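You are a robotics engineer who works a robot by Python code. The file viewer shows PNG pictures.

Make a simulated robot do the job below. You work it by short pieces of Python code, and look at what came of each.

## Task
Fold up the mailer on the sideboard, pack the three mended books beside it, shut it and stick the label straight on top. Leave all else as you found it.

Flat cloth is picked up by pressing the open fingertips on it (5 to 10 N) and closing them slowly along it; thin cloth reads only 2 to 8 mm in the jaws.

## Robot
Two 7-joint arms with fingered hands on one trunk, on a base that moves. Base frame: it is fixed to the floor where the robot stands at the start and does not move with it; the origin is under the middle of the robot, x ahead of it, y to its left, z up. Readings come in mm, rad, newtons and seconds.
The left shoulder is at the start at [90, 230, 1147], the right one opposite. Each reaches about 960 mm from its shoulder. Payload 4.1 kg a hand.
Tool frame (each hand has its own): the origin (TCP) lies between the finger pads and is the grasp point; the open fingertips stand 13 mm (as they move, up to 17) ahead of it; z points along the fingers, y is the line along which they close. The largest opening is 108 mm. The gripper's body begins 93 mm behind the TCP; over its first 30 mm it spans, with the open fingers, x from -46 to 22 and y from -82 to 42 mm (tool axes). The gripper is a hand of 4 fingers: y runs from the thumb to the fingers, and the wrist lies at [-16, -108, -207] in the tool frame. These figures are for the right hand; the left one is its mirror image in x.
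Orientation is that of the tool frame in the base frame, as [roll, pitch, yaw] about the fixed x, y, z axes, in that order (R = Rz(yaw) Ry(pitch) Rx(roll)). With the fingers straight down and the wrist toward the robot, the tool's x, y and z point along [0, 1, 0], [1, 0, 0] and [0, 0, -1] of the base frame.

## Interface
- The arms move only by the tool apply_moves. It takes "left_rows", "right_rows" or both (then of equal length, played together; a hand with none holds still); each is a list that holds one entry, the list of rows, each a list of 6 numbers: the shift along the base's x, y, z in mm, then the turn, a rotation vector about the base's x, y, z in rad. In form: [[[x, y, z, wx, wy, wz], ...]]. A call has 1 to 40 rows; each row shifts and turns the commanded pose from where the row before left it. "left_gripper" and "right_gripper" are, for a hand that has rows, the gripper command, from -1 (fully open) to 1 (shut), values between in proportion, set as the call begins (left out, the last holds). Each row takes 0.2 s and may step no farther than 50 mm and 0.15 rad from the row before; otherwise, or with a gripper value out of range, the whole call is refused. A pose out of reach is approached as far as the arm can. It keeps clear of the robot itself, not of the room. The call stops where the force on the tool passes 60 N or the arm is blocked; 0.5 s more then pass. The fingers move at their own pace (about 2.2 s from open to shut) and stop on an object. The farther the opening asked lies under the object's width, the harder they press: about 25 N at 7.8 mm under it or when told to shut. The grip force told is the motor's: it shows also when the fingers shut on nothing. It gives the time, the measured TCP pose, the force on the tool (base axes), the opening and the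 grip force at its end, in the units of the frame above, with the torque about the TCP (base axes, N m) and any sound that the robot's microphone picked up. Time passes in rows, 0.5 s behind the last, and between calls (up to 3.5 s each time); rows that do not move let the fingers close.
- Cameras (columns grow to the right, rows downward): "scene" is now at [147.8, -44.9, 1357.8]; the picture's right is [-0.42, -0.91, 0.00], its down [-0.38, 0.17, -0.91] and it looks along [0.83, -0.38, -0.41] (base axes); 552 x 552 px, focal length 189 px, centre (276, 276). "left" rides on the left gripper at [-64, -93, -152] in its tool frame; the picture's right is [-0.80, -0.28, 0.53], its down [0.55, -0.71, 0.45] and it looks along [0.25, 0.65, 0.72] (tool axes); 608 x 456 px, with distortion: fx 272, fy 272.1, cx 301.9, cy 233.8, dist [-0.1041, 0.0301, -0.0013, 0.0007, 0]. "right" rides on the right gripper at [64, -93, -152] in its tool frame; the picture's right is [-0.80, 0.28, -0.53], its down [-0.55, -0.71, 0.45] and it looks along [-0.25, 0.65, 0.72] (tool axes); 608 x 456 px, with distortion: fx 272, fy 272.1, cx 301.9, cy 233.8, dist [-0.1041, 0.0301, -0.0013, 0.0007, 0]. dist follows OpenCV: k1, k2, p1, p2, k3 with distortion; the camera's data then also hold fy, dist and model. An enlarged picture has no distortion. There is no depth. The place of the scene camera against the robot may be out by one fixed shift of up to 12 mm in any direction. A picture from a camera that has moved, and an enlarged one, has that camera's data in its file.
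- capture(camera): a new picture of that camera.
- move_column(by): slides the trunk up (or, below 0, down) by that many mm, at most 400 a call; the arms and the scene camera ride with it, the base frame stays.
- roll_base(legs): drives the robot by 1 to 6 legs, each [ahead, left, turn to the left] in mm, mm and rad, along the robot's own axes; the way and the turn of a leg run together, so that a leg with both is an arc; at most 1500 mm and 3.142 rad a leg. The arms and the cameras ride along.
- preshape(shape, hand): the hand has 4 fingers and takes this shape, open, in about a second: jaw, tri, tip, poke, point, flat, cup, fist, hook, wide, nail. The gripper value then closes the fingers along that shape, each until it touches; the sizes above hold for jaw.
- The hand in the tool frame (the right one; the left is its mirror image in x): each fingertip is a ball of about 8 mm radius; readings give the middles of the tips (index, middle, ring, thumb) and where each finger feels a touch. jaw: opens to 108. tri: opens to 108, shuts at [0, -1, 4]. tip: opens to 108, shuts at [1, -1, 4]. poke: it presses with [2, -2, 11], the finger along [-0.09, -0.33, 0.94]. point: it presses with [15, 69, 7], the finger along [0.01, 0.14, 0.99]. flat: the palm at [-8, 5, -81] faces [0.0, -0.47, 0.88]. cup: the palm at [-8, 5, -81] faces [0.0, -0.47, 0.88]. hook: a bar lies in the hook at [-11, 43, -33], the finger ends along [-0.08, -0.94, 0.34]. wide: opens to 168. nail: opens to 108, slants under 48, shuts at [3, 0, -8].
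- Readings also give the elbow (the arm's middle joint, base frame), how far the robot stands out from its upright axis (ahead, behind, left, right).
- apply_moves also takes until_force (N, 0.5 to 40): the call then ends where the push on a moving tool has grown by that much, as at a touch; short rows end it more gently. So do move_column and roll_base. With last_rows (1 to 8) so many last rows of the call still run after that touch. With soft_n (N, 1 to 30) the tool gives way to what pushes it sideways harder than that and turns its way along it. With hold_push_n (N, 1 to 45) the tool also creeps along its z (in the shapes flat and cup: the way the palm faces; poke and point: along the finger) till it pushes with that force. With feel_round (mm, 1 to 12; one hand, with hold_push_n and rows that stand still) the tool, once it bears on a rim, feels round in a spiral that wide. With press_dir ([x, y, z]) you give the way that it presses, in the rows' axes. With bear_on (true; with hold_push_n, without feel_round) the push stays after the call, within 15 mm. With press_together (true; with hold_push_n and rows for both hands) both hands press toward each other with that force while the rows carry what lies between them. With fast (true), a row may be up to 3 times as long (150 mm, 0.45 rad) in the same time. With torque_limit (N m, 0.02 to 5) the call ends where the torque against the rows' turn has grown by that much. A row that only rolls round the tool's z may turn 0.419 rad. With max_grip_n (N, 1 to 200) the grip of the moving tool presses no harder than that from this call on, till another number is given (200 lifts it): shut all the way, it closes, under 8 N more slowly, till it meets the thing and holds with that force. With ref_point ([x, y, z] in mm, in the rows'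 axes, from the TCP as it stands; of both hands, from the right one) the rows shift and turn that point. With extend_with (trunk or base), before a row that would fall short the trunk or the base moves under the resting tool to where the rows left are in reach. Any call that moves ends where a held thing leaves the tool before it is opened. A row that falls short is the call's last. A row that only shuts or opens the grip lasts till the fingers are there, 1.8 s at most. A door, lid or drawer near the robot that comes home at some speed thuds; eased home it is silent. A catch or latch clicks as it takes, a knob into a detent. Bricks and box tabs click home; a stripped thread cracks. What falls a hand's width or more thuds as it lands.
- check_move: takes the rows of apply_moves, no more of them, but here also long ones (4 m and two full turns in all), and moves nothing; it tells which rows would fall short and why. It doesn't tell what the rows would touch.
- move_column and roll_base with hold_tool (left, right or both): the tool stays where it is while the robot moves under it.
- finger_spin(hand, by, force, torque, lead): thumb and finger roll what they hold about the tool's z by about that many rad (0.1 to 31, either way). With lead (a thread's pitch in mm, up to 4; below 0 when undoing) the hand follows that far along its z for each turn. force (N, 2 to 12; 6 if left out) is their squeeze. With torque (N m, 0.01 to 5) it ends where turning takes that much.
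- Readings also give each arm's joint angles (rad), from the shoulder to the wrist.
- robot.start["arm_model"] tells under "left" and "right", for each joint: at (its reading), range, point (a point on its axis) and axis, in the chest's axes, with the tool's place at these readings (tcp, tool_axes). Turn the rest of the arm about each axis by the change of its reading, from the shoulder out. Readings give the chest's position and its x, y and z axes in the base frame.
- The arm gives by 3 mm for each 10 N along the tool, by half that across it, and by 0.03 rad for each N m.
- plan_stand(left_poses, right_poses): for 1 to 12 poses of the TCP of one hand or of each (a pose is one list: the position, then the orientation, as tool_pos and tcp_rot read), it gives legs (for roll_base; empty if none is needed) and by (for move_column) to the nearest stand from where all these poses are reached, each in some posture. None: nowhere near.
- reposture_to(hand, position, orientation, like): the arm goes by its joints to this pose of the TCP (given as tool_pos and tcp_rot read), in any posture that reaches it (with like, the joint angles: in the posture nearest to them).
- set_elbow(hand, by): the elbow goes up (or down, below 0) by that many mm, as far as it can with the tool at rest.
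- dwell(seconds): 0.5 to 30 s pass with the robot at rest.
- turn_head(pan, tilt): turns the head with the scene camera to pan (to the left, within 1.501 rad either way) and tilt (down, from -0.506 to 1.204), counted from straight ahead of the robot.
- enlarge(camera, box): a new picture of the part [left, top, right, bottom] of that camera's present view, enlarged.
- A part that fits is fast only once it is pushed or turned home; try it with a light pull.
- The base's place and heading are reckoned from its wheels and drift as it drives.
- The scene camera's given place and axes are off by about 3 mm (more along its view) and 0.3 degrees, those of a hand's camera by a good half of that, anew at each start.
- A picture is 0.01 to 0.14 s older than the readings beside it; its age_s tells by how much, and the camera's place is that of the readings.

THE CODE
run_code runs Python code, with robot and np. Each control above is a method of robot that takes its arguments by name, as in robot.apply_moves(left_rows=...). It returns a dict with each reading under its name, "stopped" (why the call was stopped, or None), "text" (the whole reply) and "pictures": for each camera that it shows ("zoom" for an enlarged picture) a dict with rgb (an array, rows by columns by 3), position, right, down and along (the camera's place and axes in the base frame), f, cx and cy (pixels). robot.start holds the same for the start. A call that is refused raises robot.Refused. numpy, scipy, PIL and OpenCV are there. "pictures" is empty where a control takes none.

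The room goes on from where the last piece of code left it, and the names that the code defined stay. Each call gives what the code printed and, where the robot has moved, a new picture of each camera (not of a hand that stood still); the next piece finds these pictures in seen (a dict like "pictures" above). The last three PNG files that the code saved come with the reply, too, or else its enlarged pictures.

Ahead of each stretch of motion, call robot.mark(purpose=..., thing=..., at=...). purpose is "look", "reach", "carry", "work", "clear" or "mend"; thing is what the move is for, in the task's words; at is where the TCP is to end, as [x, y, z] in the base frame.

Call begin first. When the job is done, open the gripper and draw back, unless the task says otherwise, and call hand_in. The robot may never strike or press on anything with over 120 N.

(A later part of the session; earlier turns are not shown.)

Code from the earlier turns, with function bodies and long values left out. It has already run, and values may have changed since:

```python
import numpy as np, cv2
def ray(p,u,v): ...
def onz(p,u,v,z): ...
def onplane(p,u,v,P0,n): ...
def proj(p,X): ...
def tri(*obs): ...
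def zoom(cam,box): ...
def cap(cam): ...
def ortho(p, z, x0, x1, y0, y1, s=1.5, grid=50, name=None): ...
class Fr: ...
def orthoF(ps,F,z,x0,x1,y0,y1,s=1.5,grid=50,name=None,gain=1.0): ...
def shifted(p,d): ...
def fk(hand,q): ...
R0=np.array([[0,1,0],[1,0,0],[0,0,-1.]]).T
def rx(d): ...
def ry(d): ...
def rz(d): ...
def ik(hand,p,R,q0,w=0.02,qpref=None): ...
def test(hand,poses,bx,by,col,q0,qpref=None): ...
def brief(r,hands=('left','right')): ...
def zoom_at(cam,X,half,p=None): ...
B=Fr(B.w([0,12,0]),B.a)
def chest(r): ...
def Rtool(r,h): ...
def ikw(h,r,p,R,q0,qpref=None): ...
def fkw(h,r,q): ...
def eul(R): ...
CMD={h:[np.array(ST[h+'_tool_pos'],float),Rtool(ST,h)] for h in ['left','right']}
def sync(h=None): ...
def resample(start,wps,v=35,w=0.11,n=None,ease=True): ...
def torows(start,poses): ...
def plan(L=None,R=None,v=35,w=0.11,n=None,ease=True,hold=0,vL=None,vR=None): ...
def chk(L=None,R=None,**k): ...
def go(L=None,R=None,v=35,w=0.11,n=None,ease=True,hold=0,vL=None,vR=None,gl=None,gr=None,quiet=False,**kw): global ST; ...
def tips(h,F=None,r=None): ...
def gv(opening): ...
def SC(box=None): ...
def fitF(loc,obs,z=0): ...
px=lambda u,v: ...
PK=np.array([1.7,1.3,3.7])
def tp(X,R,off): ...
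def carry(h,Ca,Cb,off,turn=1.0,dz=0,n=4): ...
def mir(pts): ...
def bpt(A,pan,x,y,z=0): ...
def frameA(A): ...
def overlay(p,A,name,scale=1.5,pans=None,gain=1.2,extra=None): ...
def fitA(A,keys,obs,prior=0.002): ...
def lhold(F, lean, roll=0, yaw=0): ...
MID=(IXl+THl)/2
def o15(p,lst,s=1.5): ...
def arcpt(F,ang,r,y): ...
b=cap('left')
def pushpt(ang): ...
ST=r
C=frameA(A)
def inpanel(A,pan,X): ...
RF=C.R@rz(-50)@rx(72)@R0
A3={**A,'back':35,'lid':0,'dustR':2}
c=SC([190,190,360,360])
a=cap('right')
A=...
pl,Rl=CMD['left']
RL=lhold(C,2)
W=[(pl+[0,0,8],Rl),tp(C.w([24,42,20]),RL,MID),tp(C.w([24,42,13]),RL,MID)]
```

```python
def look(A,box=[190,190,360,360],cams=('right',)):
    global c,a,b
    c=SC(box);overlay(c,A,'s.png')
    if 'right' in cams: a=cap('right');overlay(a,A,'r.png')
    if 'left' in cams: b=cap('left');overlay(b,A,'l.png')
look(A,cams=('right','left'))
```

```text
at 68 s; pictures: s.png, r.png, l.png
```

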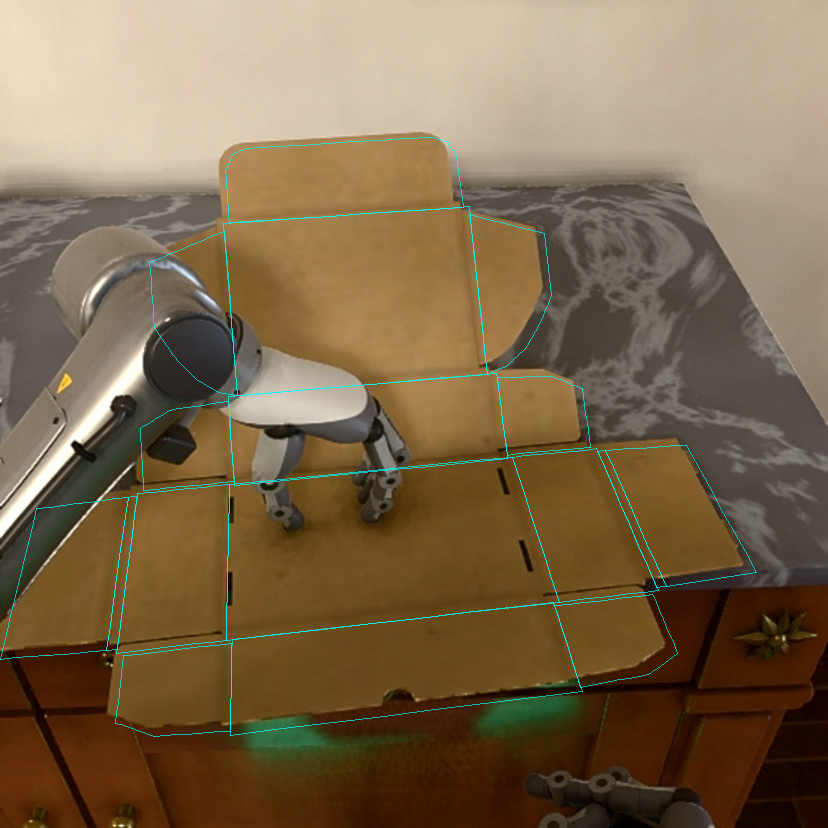

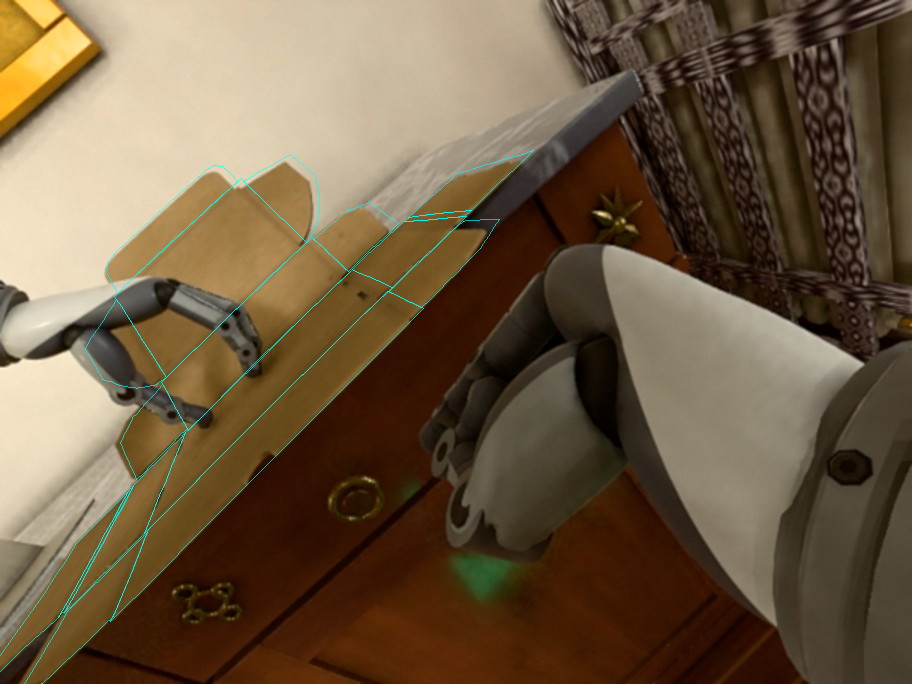

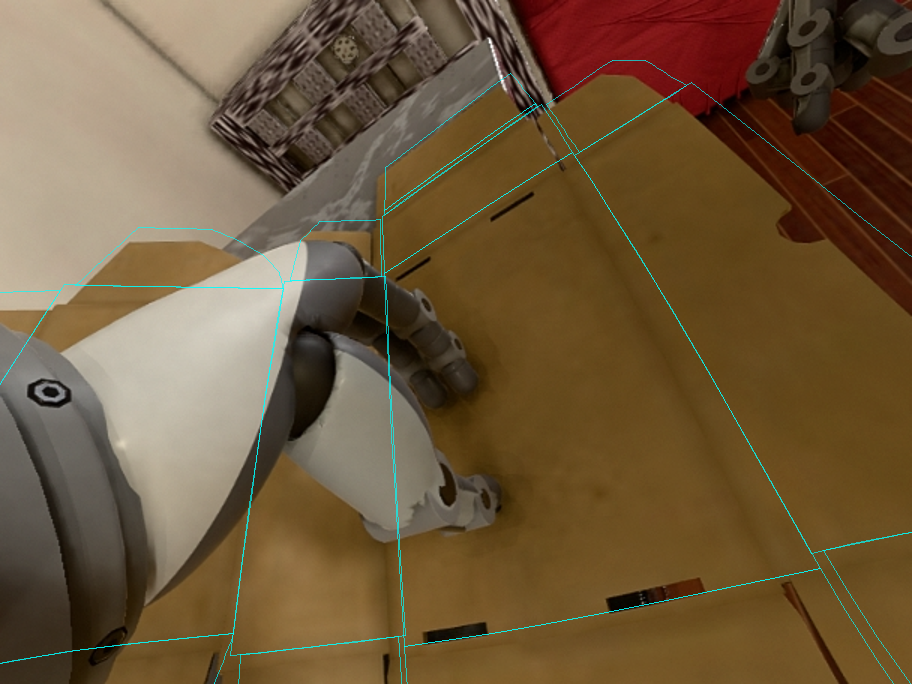

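```python
A=fitA(A,['x','y','yaw','back','lid'],o15(c,[(480,366,'lid',(151,-105)),(537,229,'dustR',(269,-168)),(576,382,'earBR',(131,-185)),(679,438,'inR',(71,-267)),(745,565,'inR',(-71,-267)),(503.5,481,'base',(40.5,-109.4)),(526,556,'base',(-40.5,-109.4)),(231,510,'base',(40.5,109.4)),(230,588,'base',(-40.5,109.4)),(569,680,'front',(-150,-113)),(223,725,'front',(-150,113))])+o15(b,[(655,594,'base',(-40.5,109.4)),(455,632,'base',(40.5,109.4)),(512,207,'base',(-40.5,-109.4)),(122,242,'dustR',(269,-168))])+o15(a,[(284,162,'dustR',(269,-168))]))
C=frameA(A);print(tips('left',C))
def fpt(ang,r=55,y=-58): return bpt({**A,'front':ang},'front',-77-r,y,-11)
def fR(ang): return C.R@rz(-50)@rx(np.interp(ang,[40,165],[72,42]))@R0
W=[tp(C.w([-140,-60,-32]),RF,PK),tp(C.w([-131,-58,-22]),RF,PK)]+[tp(fpt(g),fR(g),PK) for g in range(10,131,15)]
t=chk(R=W,v=14)
if 'every row is in reach' in t:
    robot.mark(purpose="work", thing="mailer front wall", at=W[-1][0].tolist())
    r=go(R=W,v=14,hold=3);brief(r,['left'])
    look({**A,'front':130})
```

```text
{'x': -105.5, 'y': -39.1, 'yaw': 7.4, 'back': 45.6, 'lid': -5.9} res [0.3 2.5 2.  2.9 1.9 0.4 0.7 1.1 0.3 1.  0.8 1.4 1.  1.9 5.4 3.8]
[[12.2  3.   7.8]
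 [31.8  3.2  8.3]
 [48.5  7.2 12.2]
 [12.9 61.   8.9]]
16 rows; every row is in reach
right fingertips at the last pose, as now bent (base frame): [[601.0, -371.0, 1060.0], [578.0, -415.0, 1085.0], [567.0, -429.0, 1077.0], [585.0, -401.0, 1093.0]]
t 72.5 stopped: None
right pos [-154.5 -104.6   48.5] F [-2.7  1.6  1. ] open 0.0 grip 0.0 poke q [0.356, 0.218, -0.764, 2.185, -0.349, -1.55, 1.887] elb [-513. -358.  -46.]
  > left_touch: [[-13.2, 34.5, 13.2], -, -, [-0.6, -36.8, 13.0]]
  > right_touch: [[5.0, 3.6, 12.0], -, -, -]
  > right joints allow a turn about the tool's z of: [0.698, -6.283]
   err right [-4.3  0.4  0.7] 0.3
t 72.5 stopped: None
left pos [-91.7  -3.3  11.6] F [-1.7  0.  20.1] open 48.1 grip 0.2 jaw q [0.737, 0.408, -0.438, 1.791, 1.03, -1.536, -0.339] elb [-374.  274.   64.]
  > left_touch: [[-13.2, 34.5, 13.2], -, -, [-0.6, -36.8, 13.0]]
  > right_touch: [[5.0, 3.6, 12.0], -, -, -]
  > right joints allow a turn about the tool's z of: [0.698, -6.283]
at 73 s; pictures: scene, right, left, s.png, r.png
```

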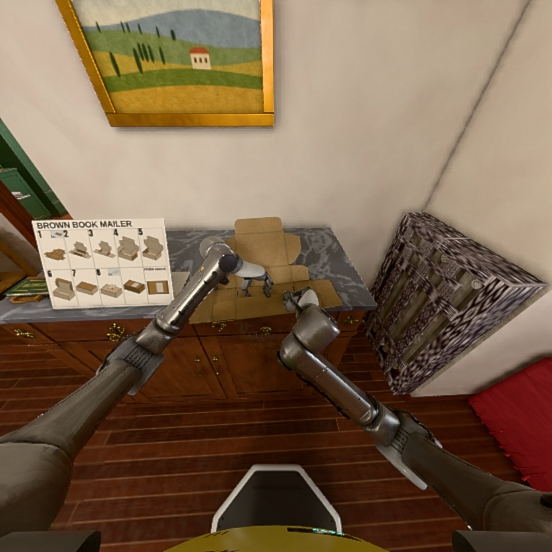

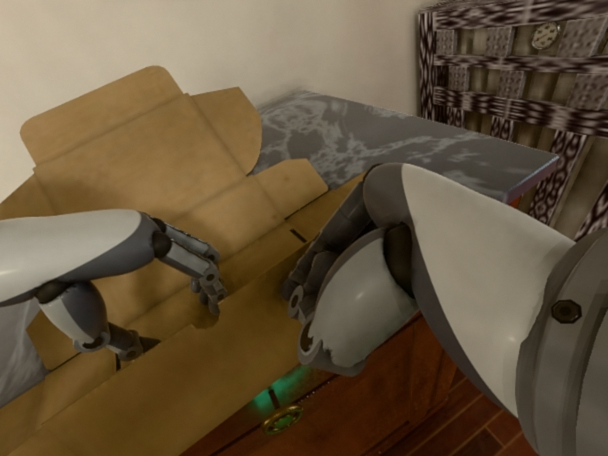

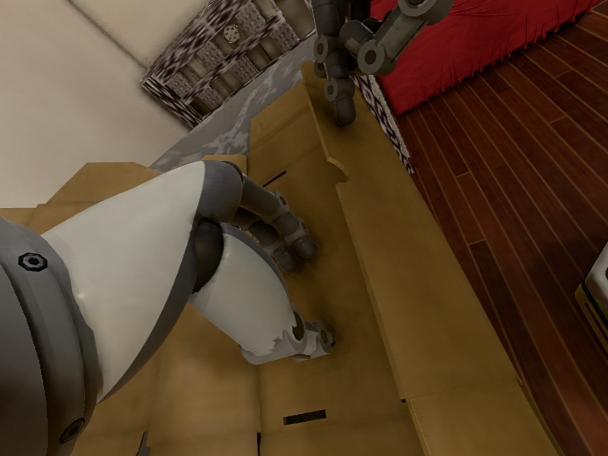

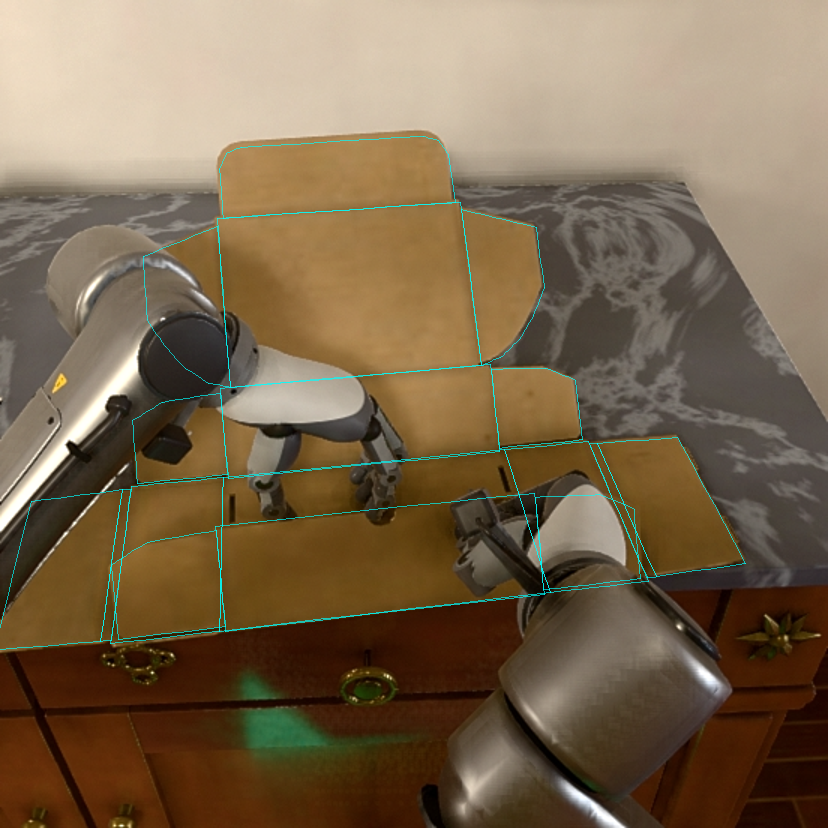

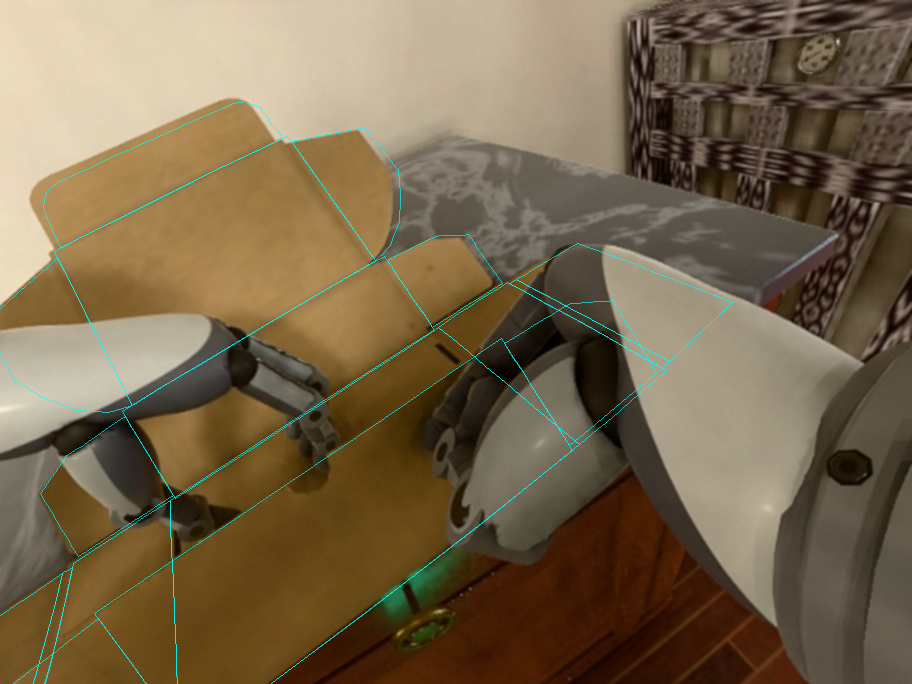

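```python
W=[tp(fpt(g),fR(g),PK) for g in (141,153)]
r=go(R=W,v=7,hold=8,until_force=10)
print(inpanel({**A,'front':150},'front',B.w(tips('right')))[0])
c1=SC([215,250,315,350]);a1=cap('right');b1=cap('left')
overlay(c1,{**A,'front':150},'s1.png');overlay(b1,{**A,'front':150},'l1.png')
if not r['stopped']:
    W=[tp(fpt(g),fR(g),PK) for g in (135,115,95,75,60)]
    robot.mark(purpose="clear", thing="mailer front wall", at=W[-1][0].tolist())
    r=go(R=W,v=16,hold=2)
    b=cap('left');overlay(b,{**A,'front':80},'l.png')
```

```text
t 74.3 stopped: stopped in row 6 (right hand): the force on the tool changed by as much as was asked; the commanded pose now lies on the row's line, as far along as the tool got
right pos [-142.2 -104.4   40.6] F [-5.9 -2.   2.7] open 0.0 grip 0.0 poke q [0.403, 0.206, -0.749, 2.131, -0.305, -1.592, 1.841] elb [-494. -351.  -38.]
  > left_touch: [[-13.1, 28.1, 12.1], -, -, [-0.6, -35.3, 12.9]]
  > right_touch: [[4.9, 4.1, 11.8], -, -, -]
  > right joints allow a turn about the tool's z of: [0.698, -6.283]
  > stopped in row 6 (right hand): the force on the tool changed by as much as was asked; the commanded pose now lies on the row's line, as far along as the tool got
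   err right [-8.6 -1.7  7.2] 1.0
[-127.8  -58.7  -18.2]
at 74 s; pictures: scene, right, left, s1.png, l1.png
```

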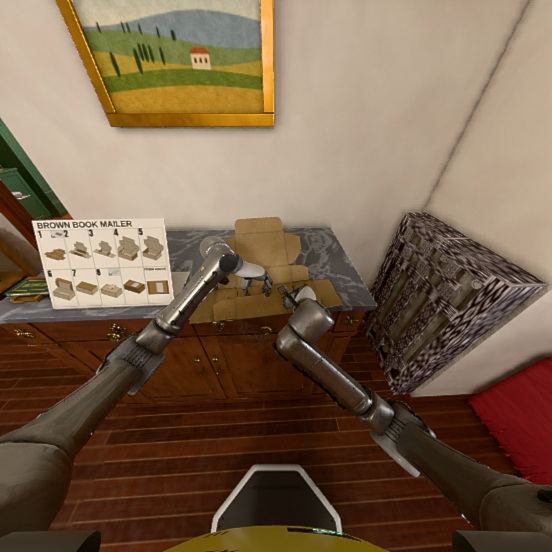

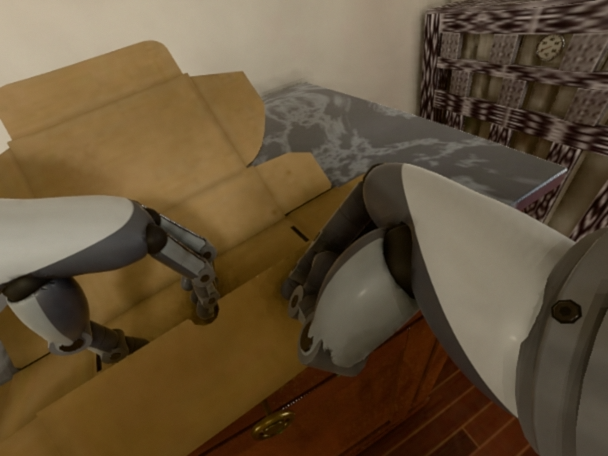

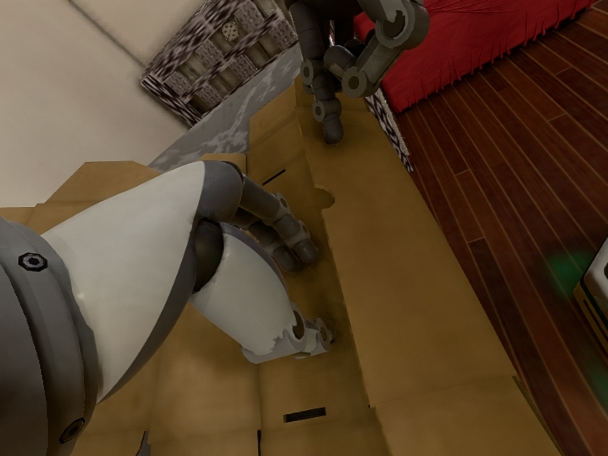

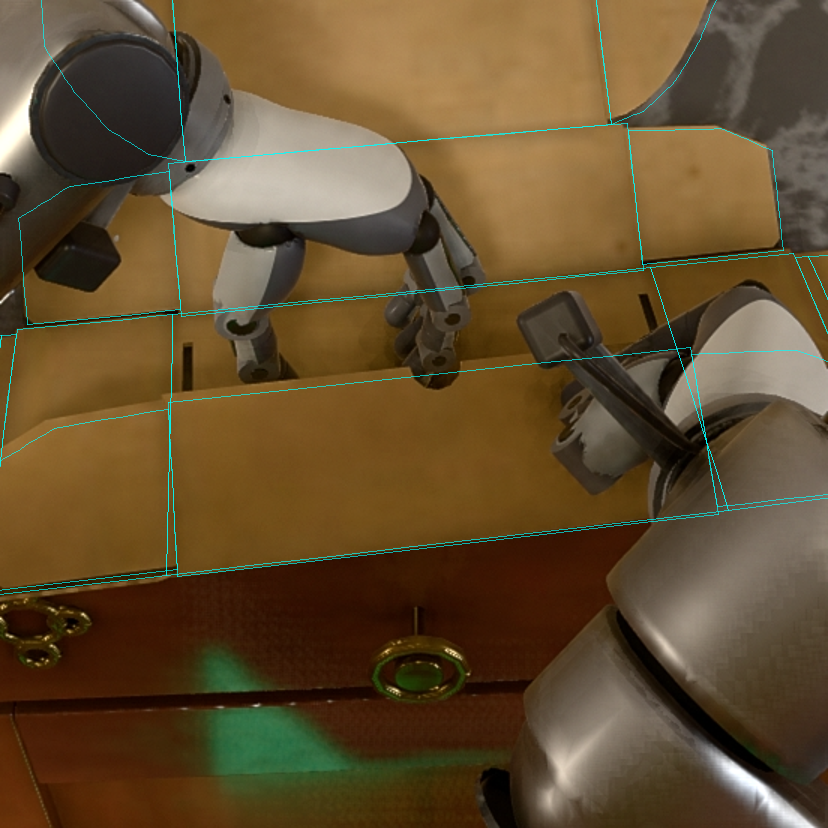

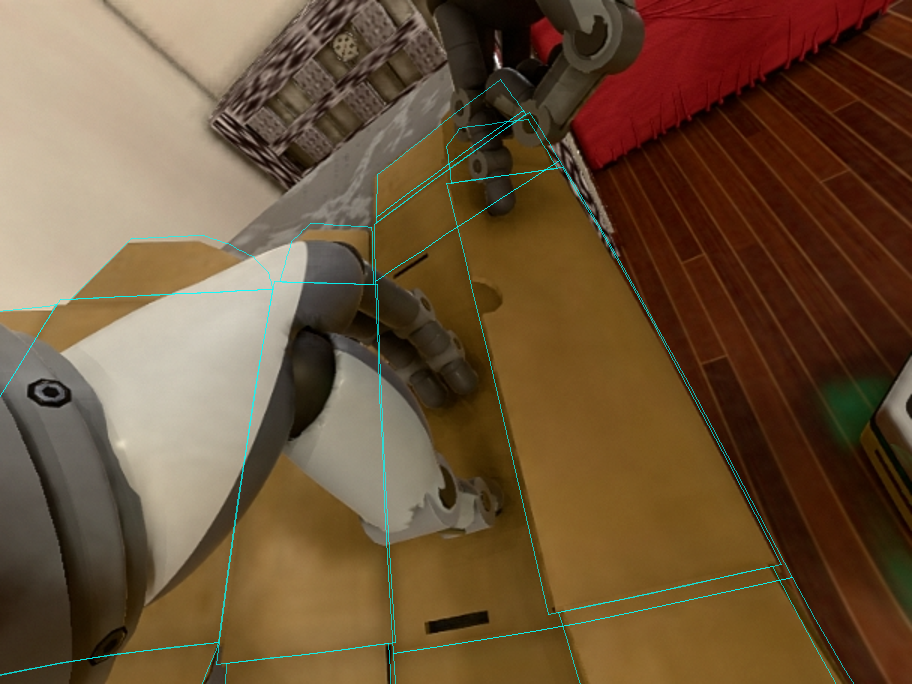

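```python
Af=fitA({**A,'front':142},['front'],o15(b1,[(553,610,'front',(-150,113,-3)),(485,313,'front',(-150,11,-3))])+o15(c1,[(163,393,'front',(-150,113,0))]))
W=[tp(fpt(g),fR(g),PK) for g in (130,115,95,75,58)]
robot.mark(purpose="clear", thing="mailer front wall", at=W[-1][0].tolist())
r=go(R=W,v=16,hold=2)
look({**A,'front':75},cams=('left','right'))
```

```text
{'front': 139.7} res [2.1 1.4 1.7]
t 77.3 stopped: None
right pos [-213.4 -112.5   36.8] F [-1.1  0.4  0.3] open 0.0 grip 0.1 poke q [0.047, 0.271, -0.812, 2.248, -0.614, -1.119, 2.107] elb [-631. -384.  -71.]
  > left_touch: [[-13.1, 29.0, 12.6], -, -, [-1.1, -33.1, 13.8]]
  > right joints allow a turn about the tool's z of: [0.873, -5.236]
   err right [ 1.6  1.  -3.1] 0.2
at 77 s; pictures: scene, right, s.png, r.png, l.png
```

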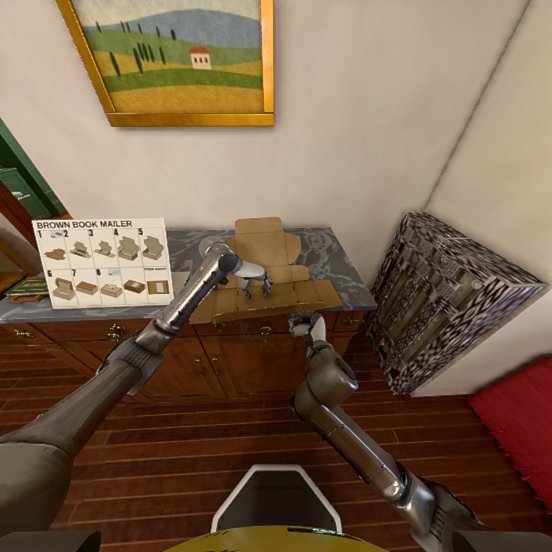

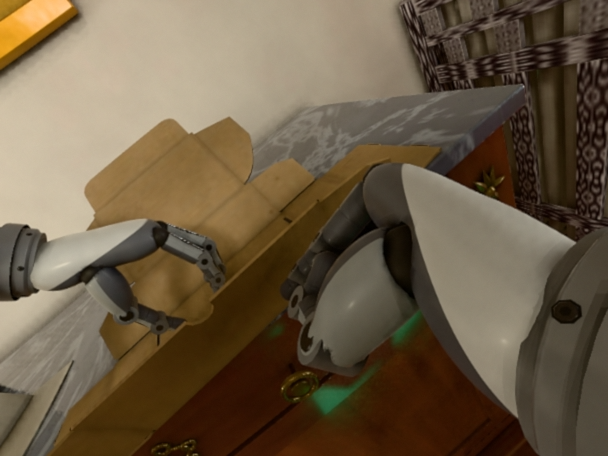

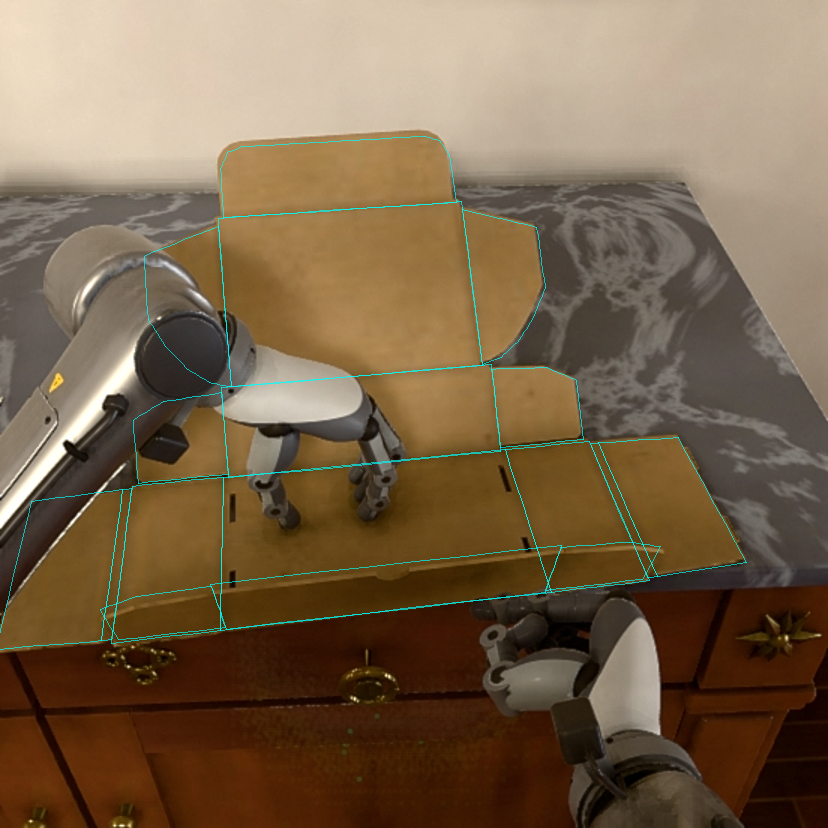

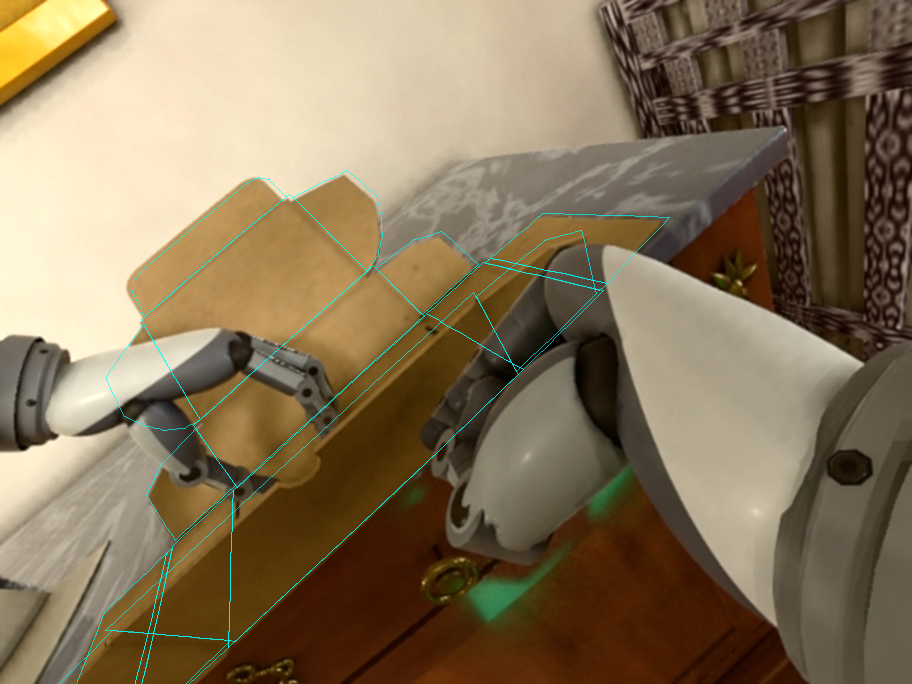

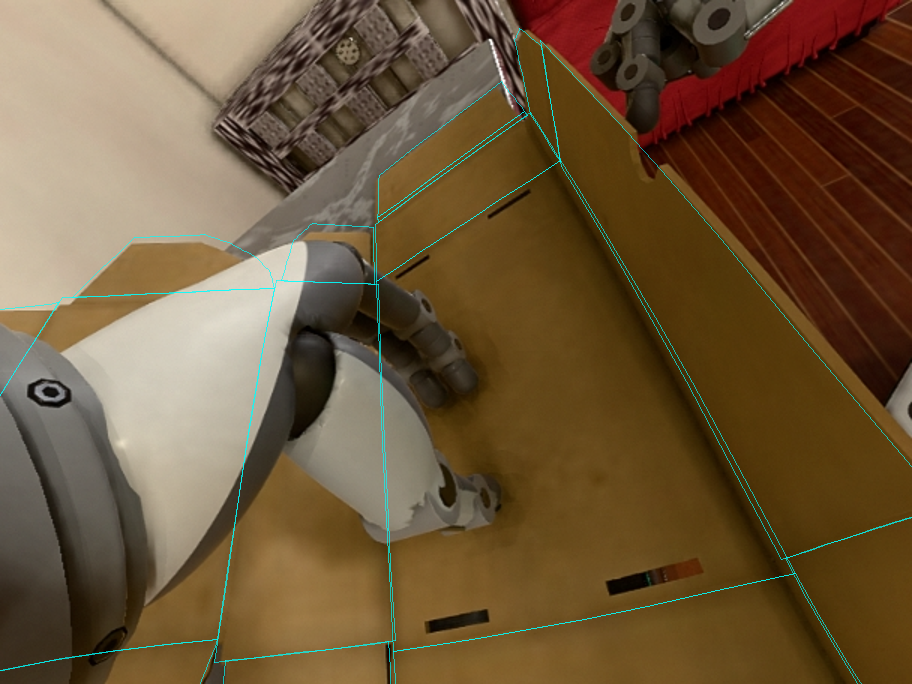

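```python
A['front']=74.5
def ept(beta,wall,s=30,t=52): return bpt({**A,'front':wall,'earFR':beta},'earFR',-77-s,-113-t,-11)
def eR(beta): return C.R@rz(np.interp(beta,[-20,140],[0,100]))@ry(-38)@R0
W=[tp(C.w([-128,-110,40]),C.R@rz(-30)@rx(45)@ry(-15)@R0,PK),tp(C.w([-112,-163,30]),eR(-20),PK)]
W+=[tp(ept(g,wl),eR(g),PK) for g,wl in [(0,75),(15,83),(35,84),(55,82),(75,78),(95,74),(115,70),(132,68),(146,66)]]
t=chk(R=W,v=[25,25]+[14]*9)
for w_ in W[1::3]: print(ikw('right',ST,*w_,ST['right_joint angles'])[0].round(2).tolist(),C.l(w_[0]))
```

```text
30 rows; every row is in reach
right fingertips at the last pose, as now bent (base frame): [[610.0, -390.0, 1052.0], [641.0, -412.0, 1092.0], [660.0, -408.0, 1096.0], [625.0, -417.0, 1088.0]]
[0.35, 0.83, -1.01, 2.33, -0.52, -1.21, 1.34] [-115.3 -164.7   32.1]
[0.6, 1.14, -1.09, 1.99, -0.59, -0.22, 1.72] [ -60.  -164.3   32.8]
[0.74, 0.91, -0.94, 1.49, -0.61, 0.74, 1.6] [ -34.1 -121.6   44. ]
[0.93, 0.72, -1.05, 1.16, -0.57, 1.27, 1.43] [-53.2 -78.2  43.1]
at 77 s; pictures: scene
```

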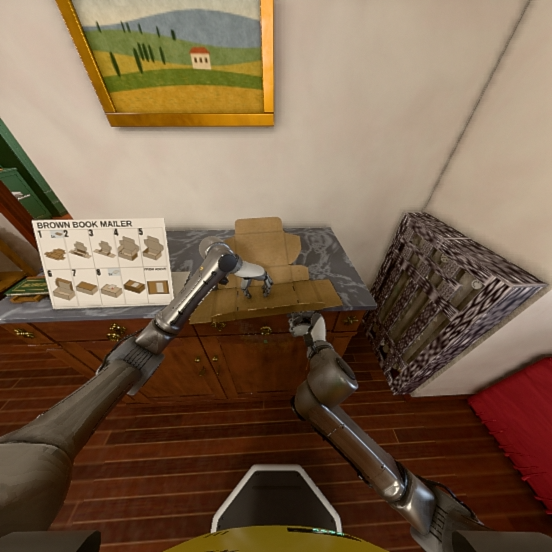

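```python
def eR(beta): return C.R@rz(np.interp(beta,[-20,140],[5,85]))@ry(-np.interp(beta,[0,45],[32,20]))@R0
W=[tp(C.w([-128,-110,40]),C.R@rz(-25)@rx(40)@ry(-12)@R0,PK),tp(C.w([-116,-163,30]),eR(-20),PK)]
W+=[tp(ept(g,wl),eR(g),PK) for g,wl in [(0,75),(15,83),(35,84),(55,82),(75,78),(95,74),(115,70),(132,68),(146,66)]]
def simq(h,W,**k):
    ps,_=plan(**{('L' if h=='left' else 'R'):W},**k);q=np.array(ST[h+'_joint angles']);out=[]
    for p,R in ps[h]:
        q,e,an,pts=ikw(h,ST,p,R,q);out.append((q,e,an,pts))
    for q,e,an,pts in out[::max(1,len(out)//6)]+out[-1:]: print(np.round(q,2).tolist(),round(e,1),'elb',C.l(pts[3]).round(),'wr',C.l(pts[5]).round())
simq('right',W,v=[25,25]+[14]*9)
t=chk(R=W,v=[25,25]+[14]*9)
if 'every row is in reach' in t:
    robot.mark(purpose="work", thing="mailer front right ear", at=W[-1][0].tolist())
    r=go(R=W,v=[25,25]+[14]*9,hold=2);brief(r,['left'])
    look({**A,'front':68,'earFR':140},cams=('left',))
```

```text
[0.07, 0.31, -0.81, 2.27, -0.56, -1.15, 2.06] 0.0 elb [-562. -287.  -66.] wr [-338. -111.  110.]
[0.24, 0.55, -0.81, 2.42, -0.22, -1.39, 1.77] 0.0 elb [-507. -378.  -18.] wr [-324. -159.  160.]
[0.33, 0.73, -0.89, 2.42, -0.21, -1.33, 1.55] 0.0 elb [-490. -434.   28.] wr [-319. -178.  163.]
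[0.39, 0.88, -0.99, 2.39, -0.3, -1.2, 1.32] 0.0 elb [-487. -475.   72.] wr [-318. -195.  153.]
[0.59, 1.1, -1.04, 2.24, 0.03, -0.71, 1.17] 0.0 elb [-460. -520.  163.] wr [-244. -260.  166.]
[1.11, 1.18, -1.48, 2.07, 0.63, -0.27, 0.77] 0.0 elb [-383. -514.  286.] wr [-147. -284.  196.]
[1.66, 1.0, -2.17, 1.83, 0.65, 0.37, 0.78] 0.0 elb [-301. -438.  402.] wr [ -77. -273.  205.]
[1.72, 0.89, -2.28, 1.73, 0.54, 0.6, 0.81] 0.0 elb [-274. -402.  413.] wr [ -53. -251.  201.]
28 rows; every row is in reach
right fingertips at the last pose, as now bent (base frame): [[609.0, -390.0, 1053.0], [629.0, -406.0, 1102.0], [647.0, -406.0, 1108.0], [613.0, -409.0, 1096.0]]
t 84.5 stopped: None
right pos [-146.8 -121.1   42.4] F [-0.  -0.1  0.3] open 0.0 grip 0.1 poke q [1.756, 0.876, -2.311, 1.759, 0.611, 0.586, 0.759] elb [-322. -471.  420.]
  > left_touch: [[-13.0, 31.2, 12.3], -, -, [-0.8, -32.9, 13.3]]
  > right_touch: [[5.0, 3.6, 12.1], -, -, -]
  > right joints allow a turn about the tool's z of: [3.142, -6.283]
   err right [ 2.2  2.1 -1.6] 0.3
t 84.5 stopped: None
left pos [-90.6  -1.5  11.7] F [-1.   2.8 23. ] open 45.6 grip 0.1 jaw q [0.737, 0.412, -0.436, 1.798, 1.033, -1.543, -0.335] elb [-372.  274.   64.]
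  > left_touch: [[-13.0, 31.2, 12.3], -, -, [-0.8, -32.9, 13.3]]
  > right_touch: [[5.0, 3.6, 12.1], -, -, -]
  > right joints allow a turn about the tool's z of: [3.142, -6.283]
at 85 s; pictures: scene, right, s.png, l.png
```

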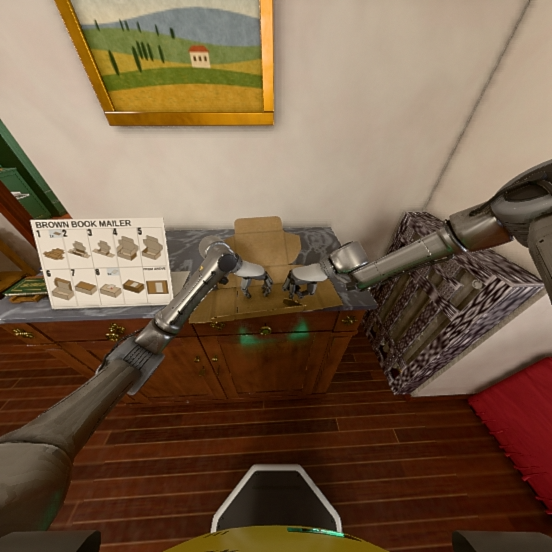

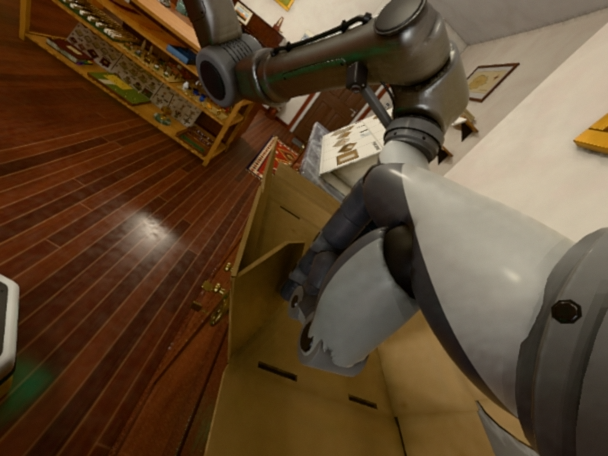

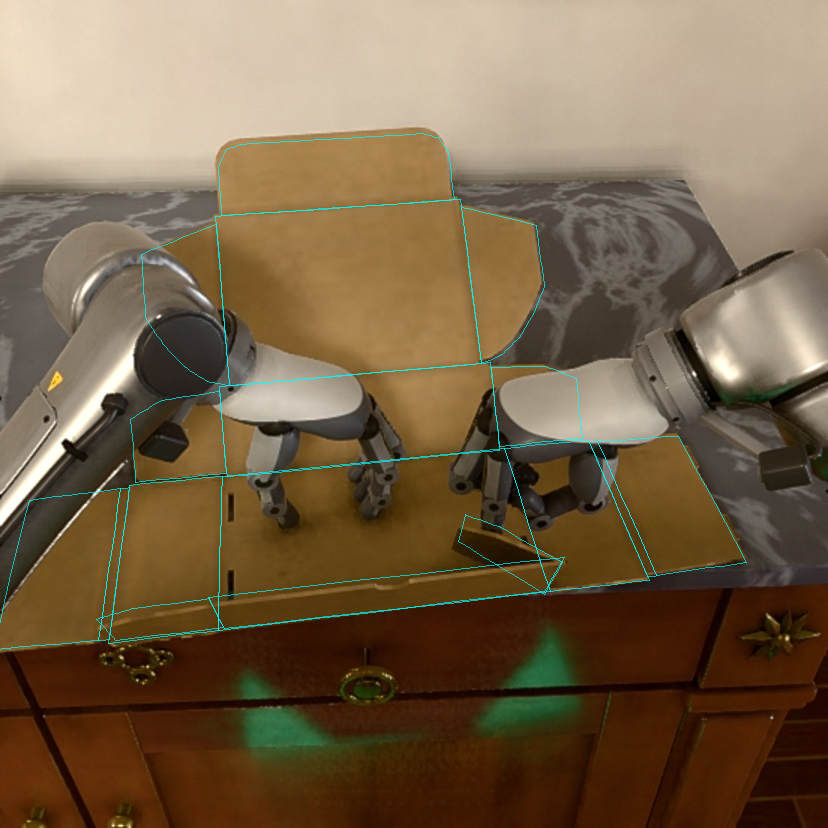

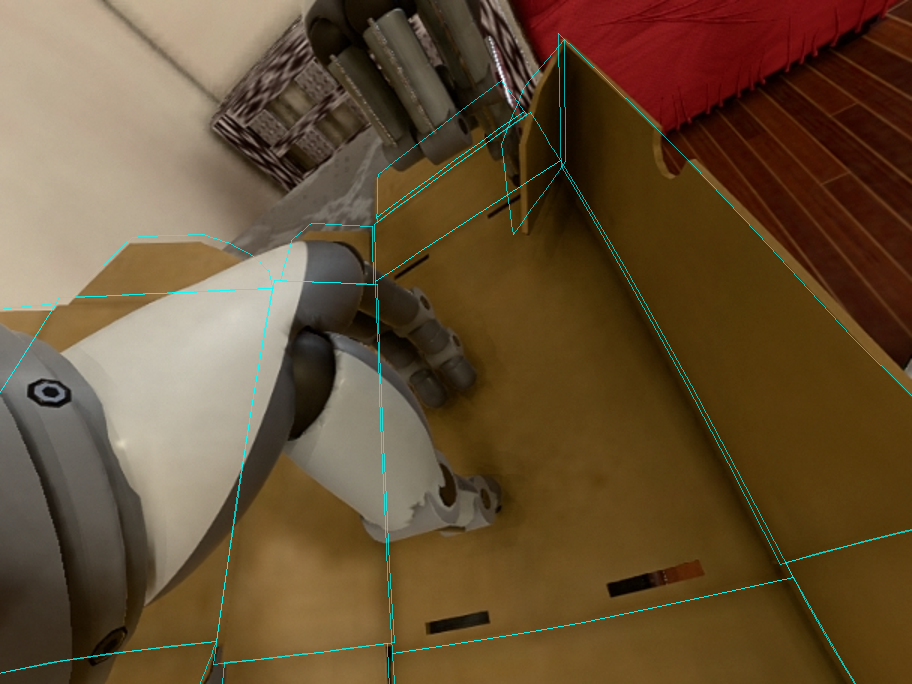

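```python
W=[tp(ept(g,wl),eR(g*0.4+88),PK) for g,wl in [(125,70),(100,73),(75,75),(58,75)]]+[tp(C.w([-30,-175,95]),C.R@rz(55)@ry(-10)@rx(20)@R0,PK)]
robot.mark(purpose="clear", thing="mailer front right ear", at=W[-1][0].tolist())
r=go(R=W,v=[16,16,16,16,28])
A.update(earFR=80,front=74)
look(A,cams=('left',))
A.update(back=41,lid=0)
def dpt(ang,lid=0,dust=0,x=235,y=-140,z=-11): return bpt({**A,'back':ang,'lid':lid,'dustR':dust},'dustR',x,y,z)
def dR(ang): return C.R@rz(np.interp(ang,[35,70,100],[0,18,35]))@rx(np.interp(ang,[90,140],[68,52]))@R0
W1=[tp(C.w([120,-235,110]),C.R@rz(15)@rx(55)@R0,PK),tp(dpt(30,y=-205),dR(30),PK),tp(dpt(32),dR(30),PK)]
W2=[tp(dpt(g,l,d),dR(g),PK) for g,l,d in [(41,0,0),(55,1,2),(70,3,3),(85,5,5),(100,7,6),(115,7,6)]]
W3=[tp(dpt(g,l,d),dR(g),PK) for g,l,d in [(128,7,6),(139,7,6)]]
simq('right',W1+W2+W3,v=25)
```

```text
t 87.7 stopped: None
right pos [-110.3 -216.7   94.4] F [ 0.7 -0.1 -0.3] open 0.0 grip 0.0 poke q [1.868, 0.998, -2.436, 1.634, 0.442, 0.681, 1.464] elb [-353. -499.  458.]
  > left_touch: [[-13.4, 31.6, 13.4], -, -, [-0.8, -34.8, 12.9]]
  > right joints allow a turn about the tool's z of: [3.665, -5.585]
   err right [ 0.7  2.7 -3.2] 0.2
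[1.85, 0.99, -2.44, 1.58, 0.47, 0.72, 1.5] 0.0 elb [-303. -422.  453.] wr [ -30. -349.  262.]
[1.73, 0.88, -2.46, 1.26, 0.68, 0.92, 1.8] 0.0 elb [-273. -405.  409.] wr [  23. -402.  237.]
[1.59, 0.75, -2.49, 0.9, 0.87, 1.06, 2.2] 0.0 elb [-245. -380.  348.] wr [  64. -439.  213.]
[1.34, 0.46, -2.55, 0.36, 1.19, 1.05, 2.46] 5.1 elb [-226. -313.  220.] wr [  95. -405.  140.]
[1.5, 0.5, -2.47, 0.7, 1.2, 0.94, 2.3] 0.0 elb [-212. -307.  286.] wr [ 104. -348.  157.]
[1.63, 0.62, -2.53, 0.9, 1.03, 1.19, 2.27] 0.0 elb [-223. -335.  350.] wr [  90. -368.  211.]
[1.75, 0.75, -2.55, 1.21, 0.81, 1.22, 2.08] 0.0 elb [-246. -364.  406.] wr [  47. -363.  228.]
[1.83, 0.9, -2.54, 1.61, 0.75, 0.89, 1.82] 0.0 elb [-282. -402.  442.] wr [ -33. -349.  213.]
[1.83, 0.9, -2.54, 1.61, 0.75, 0.89, 1.82] 0.0 elb [-282. -402.  442.] wr [ -33. -349.  213.]
at 88 s; pictures: scene, right, s.png, l.png
```

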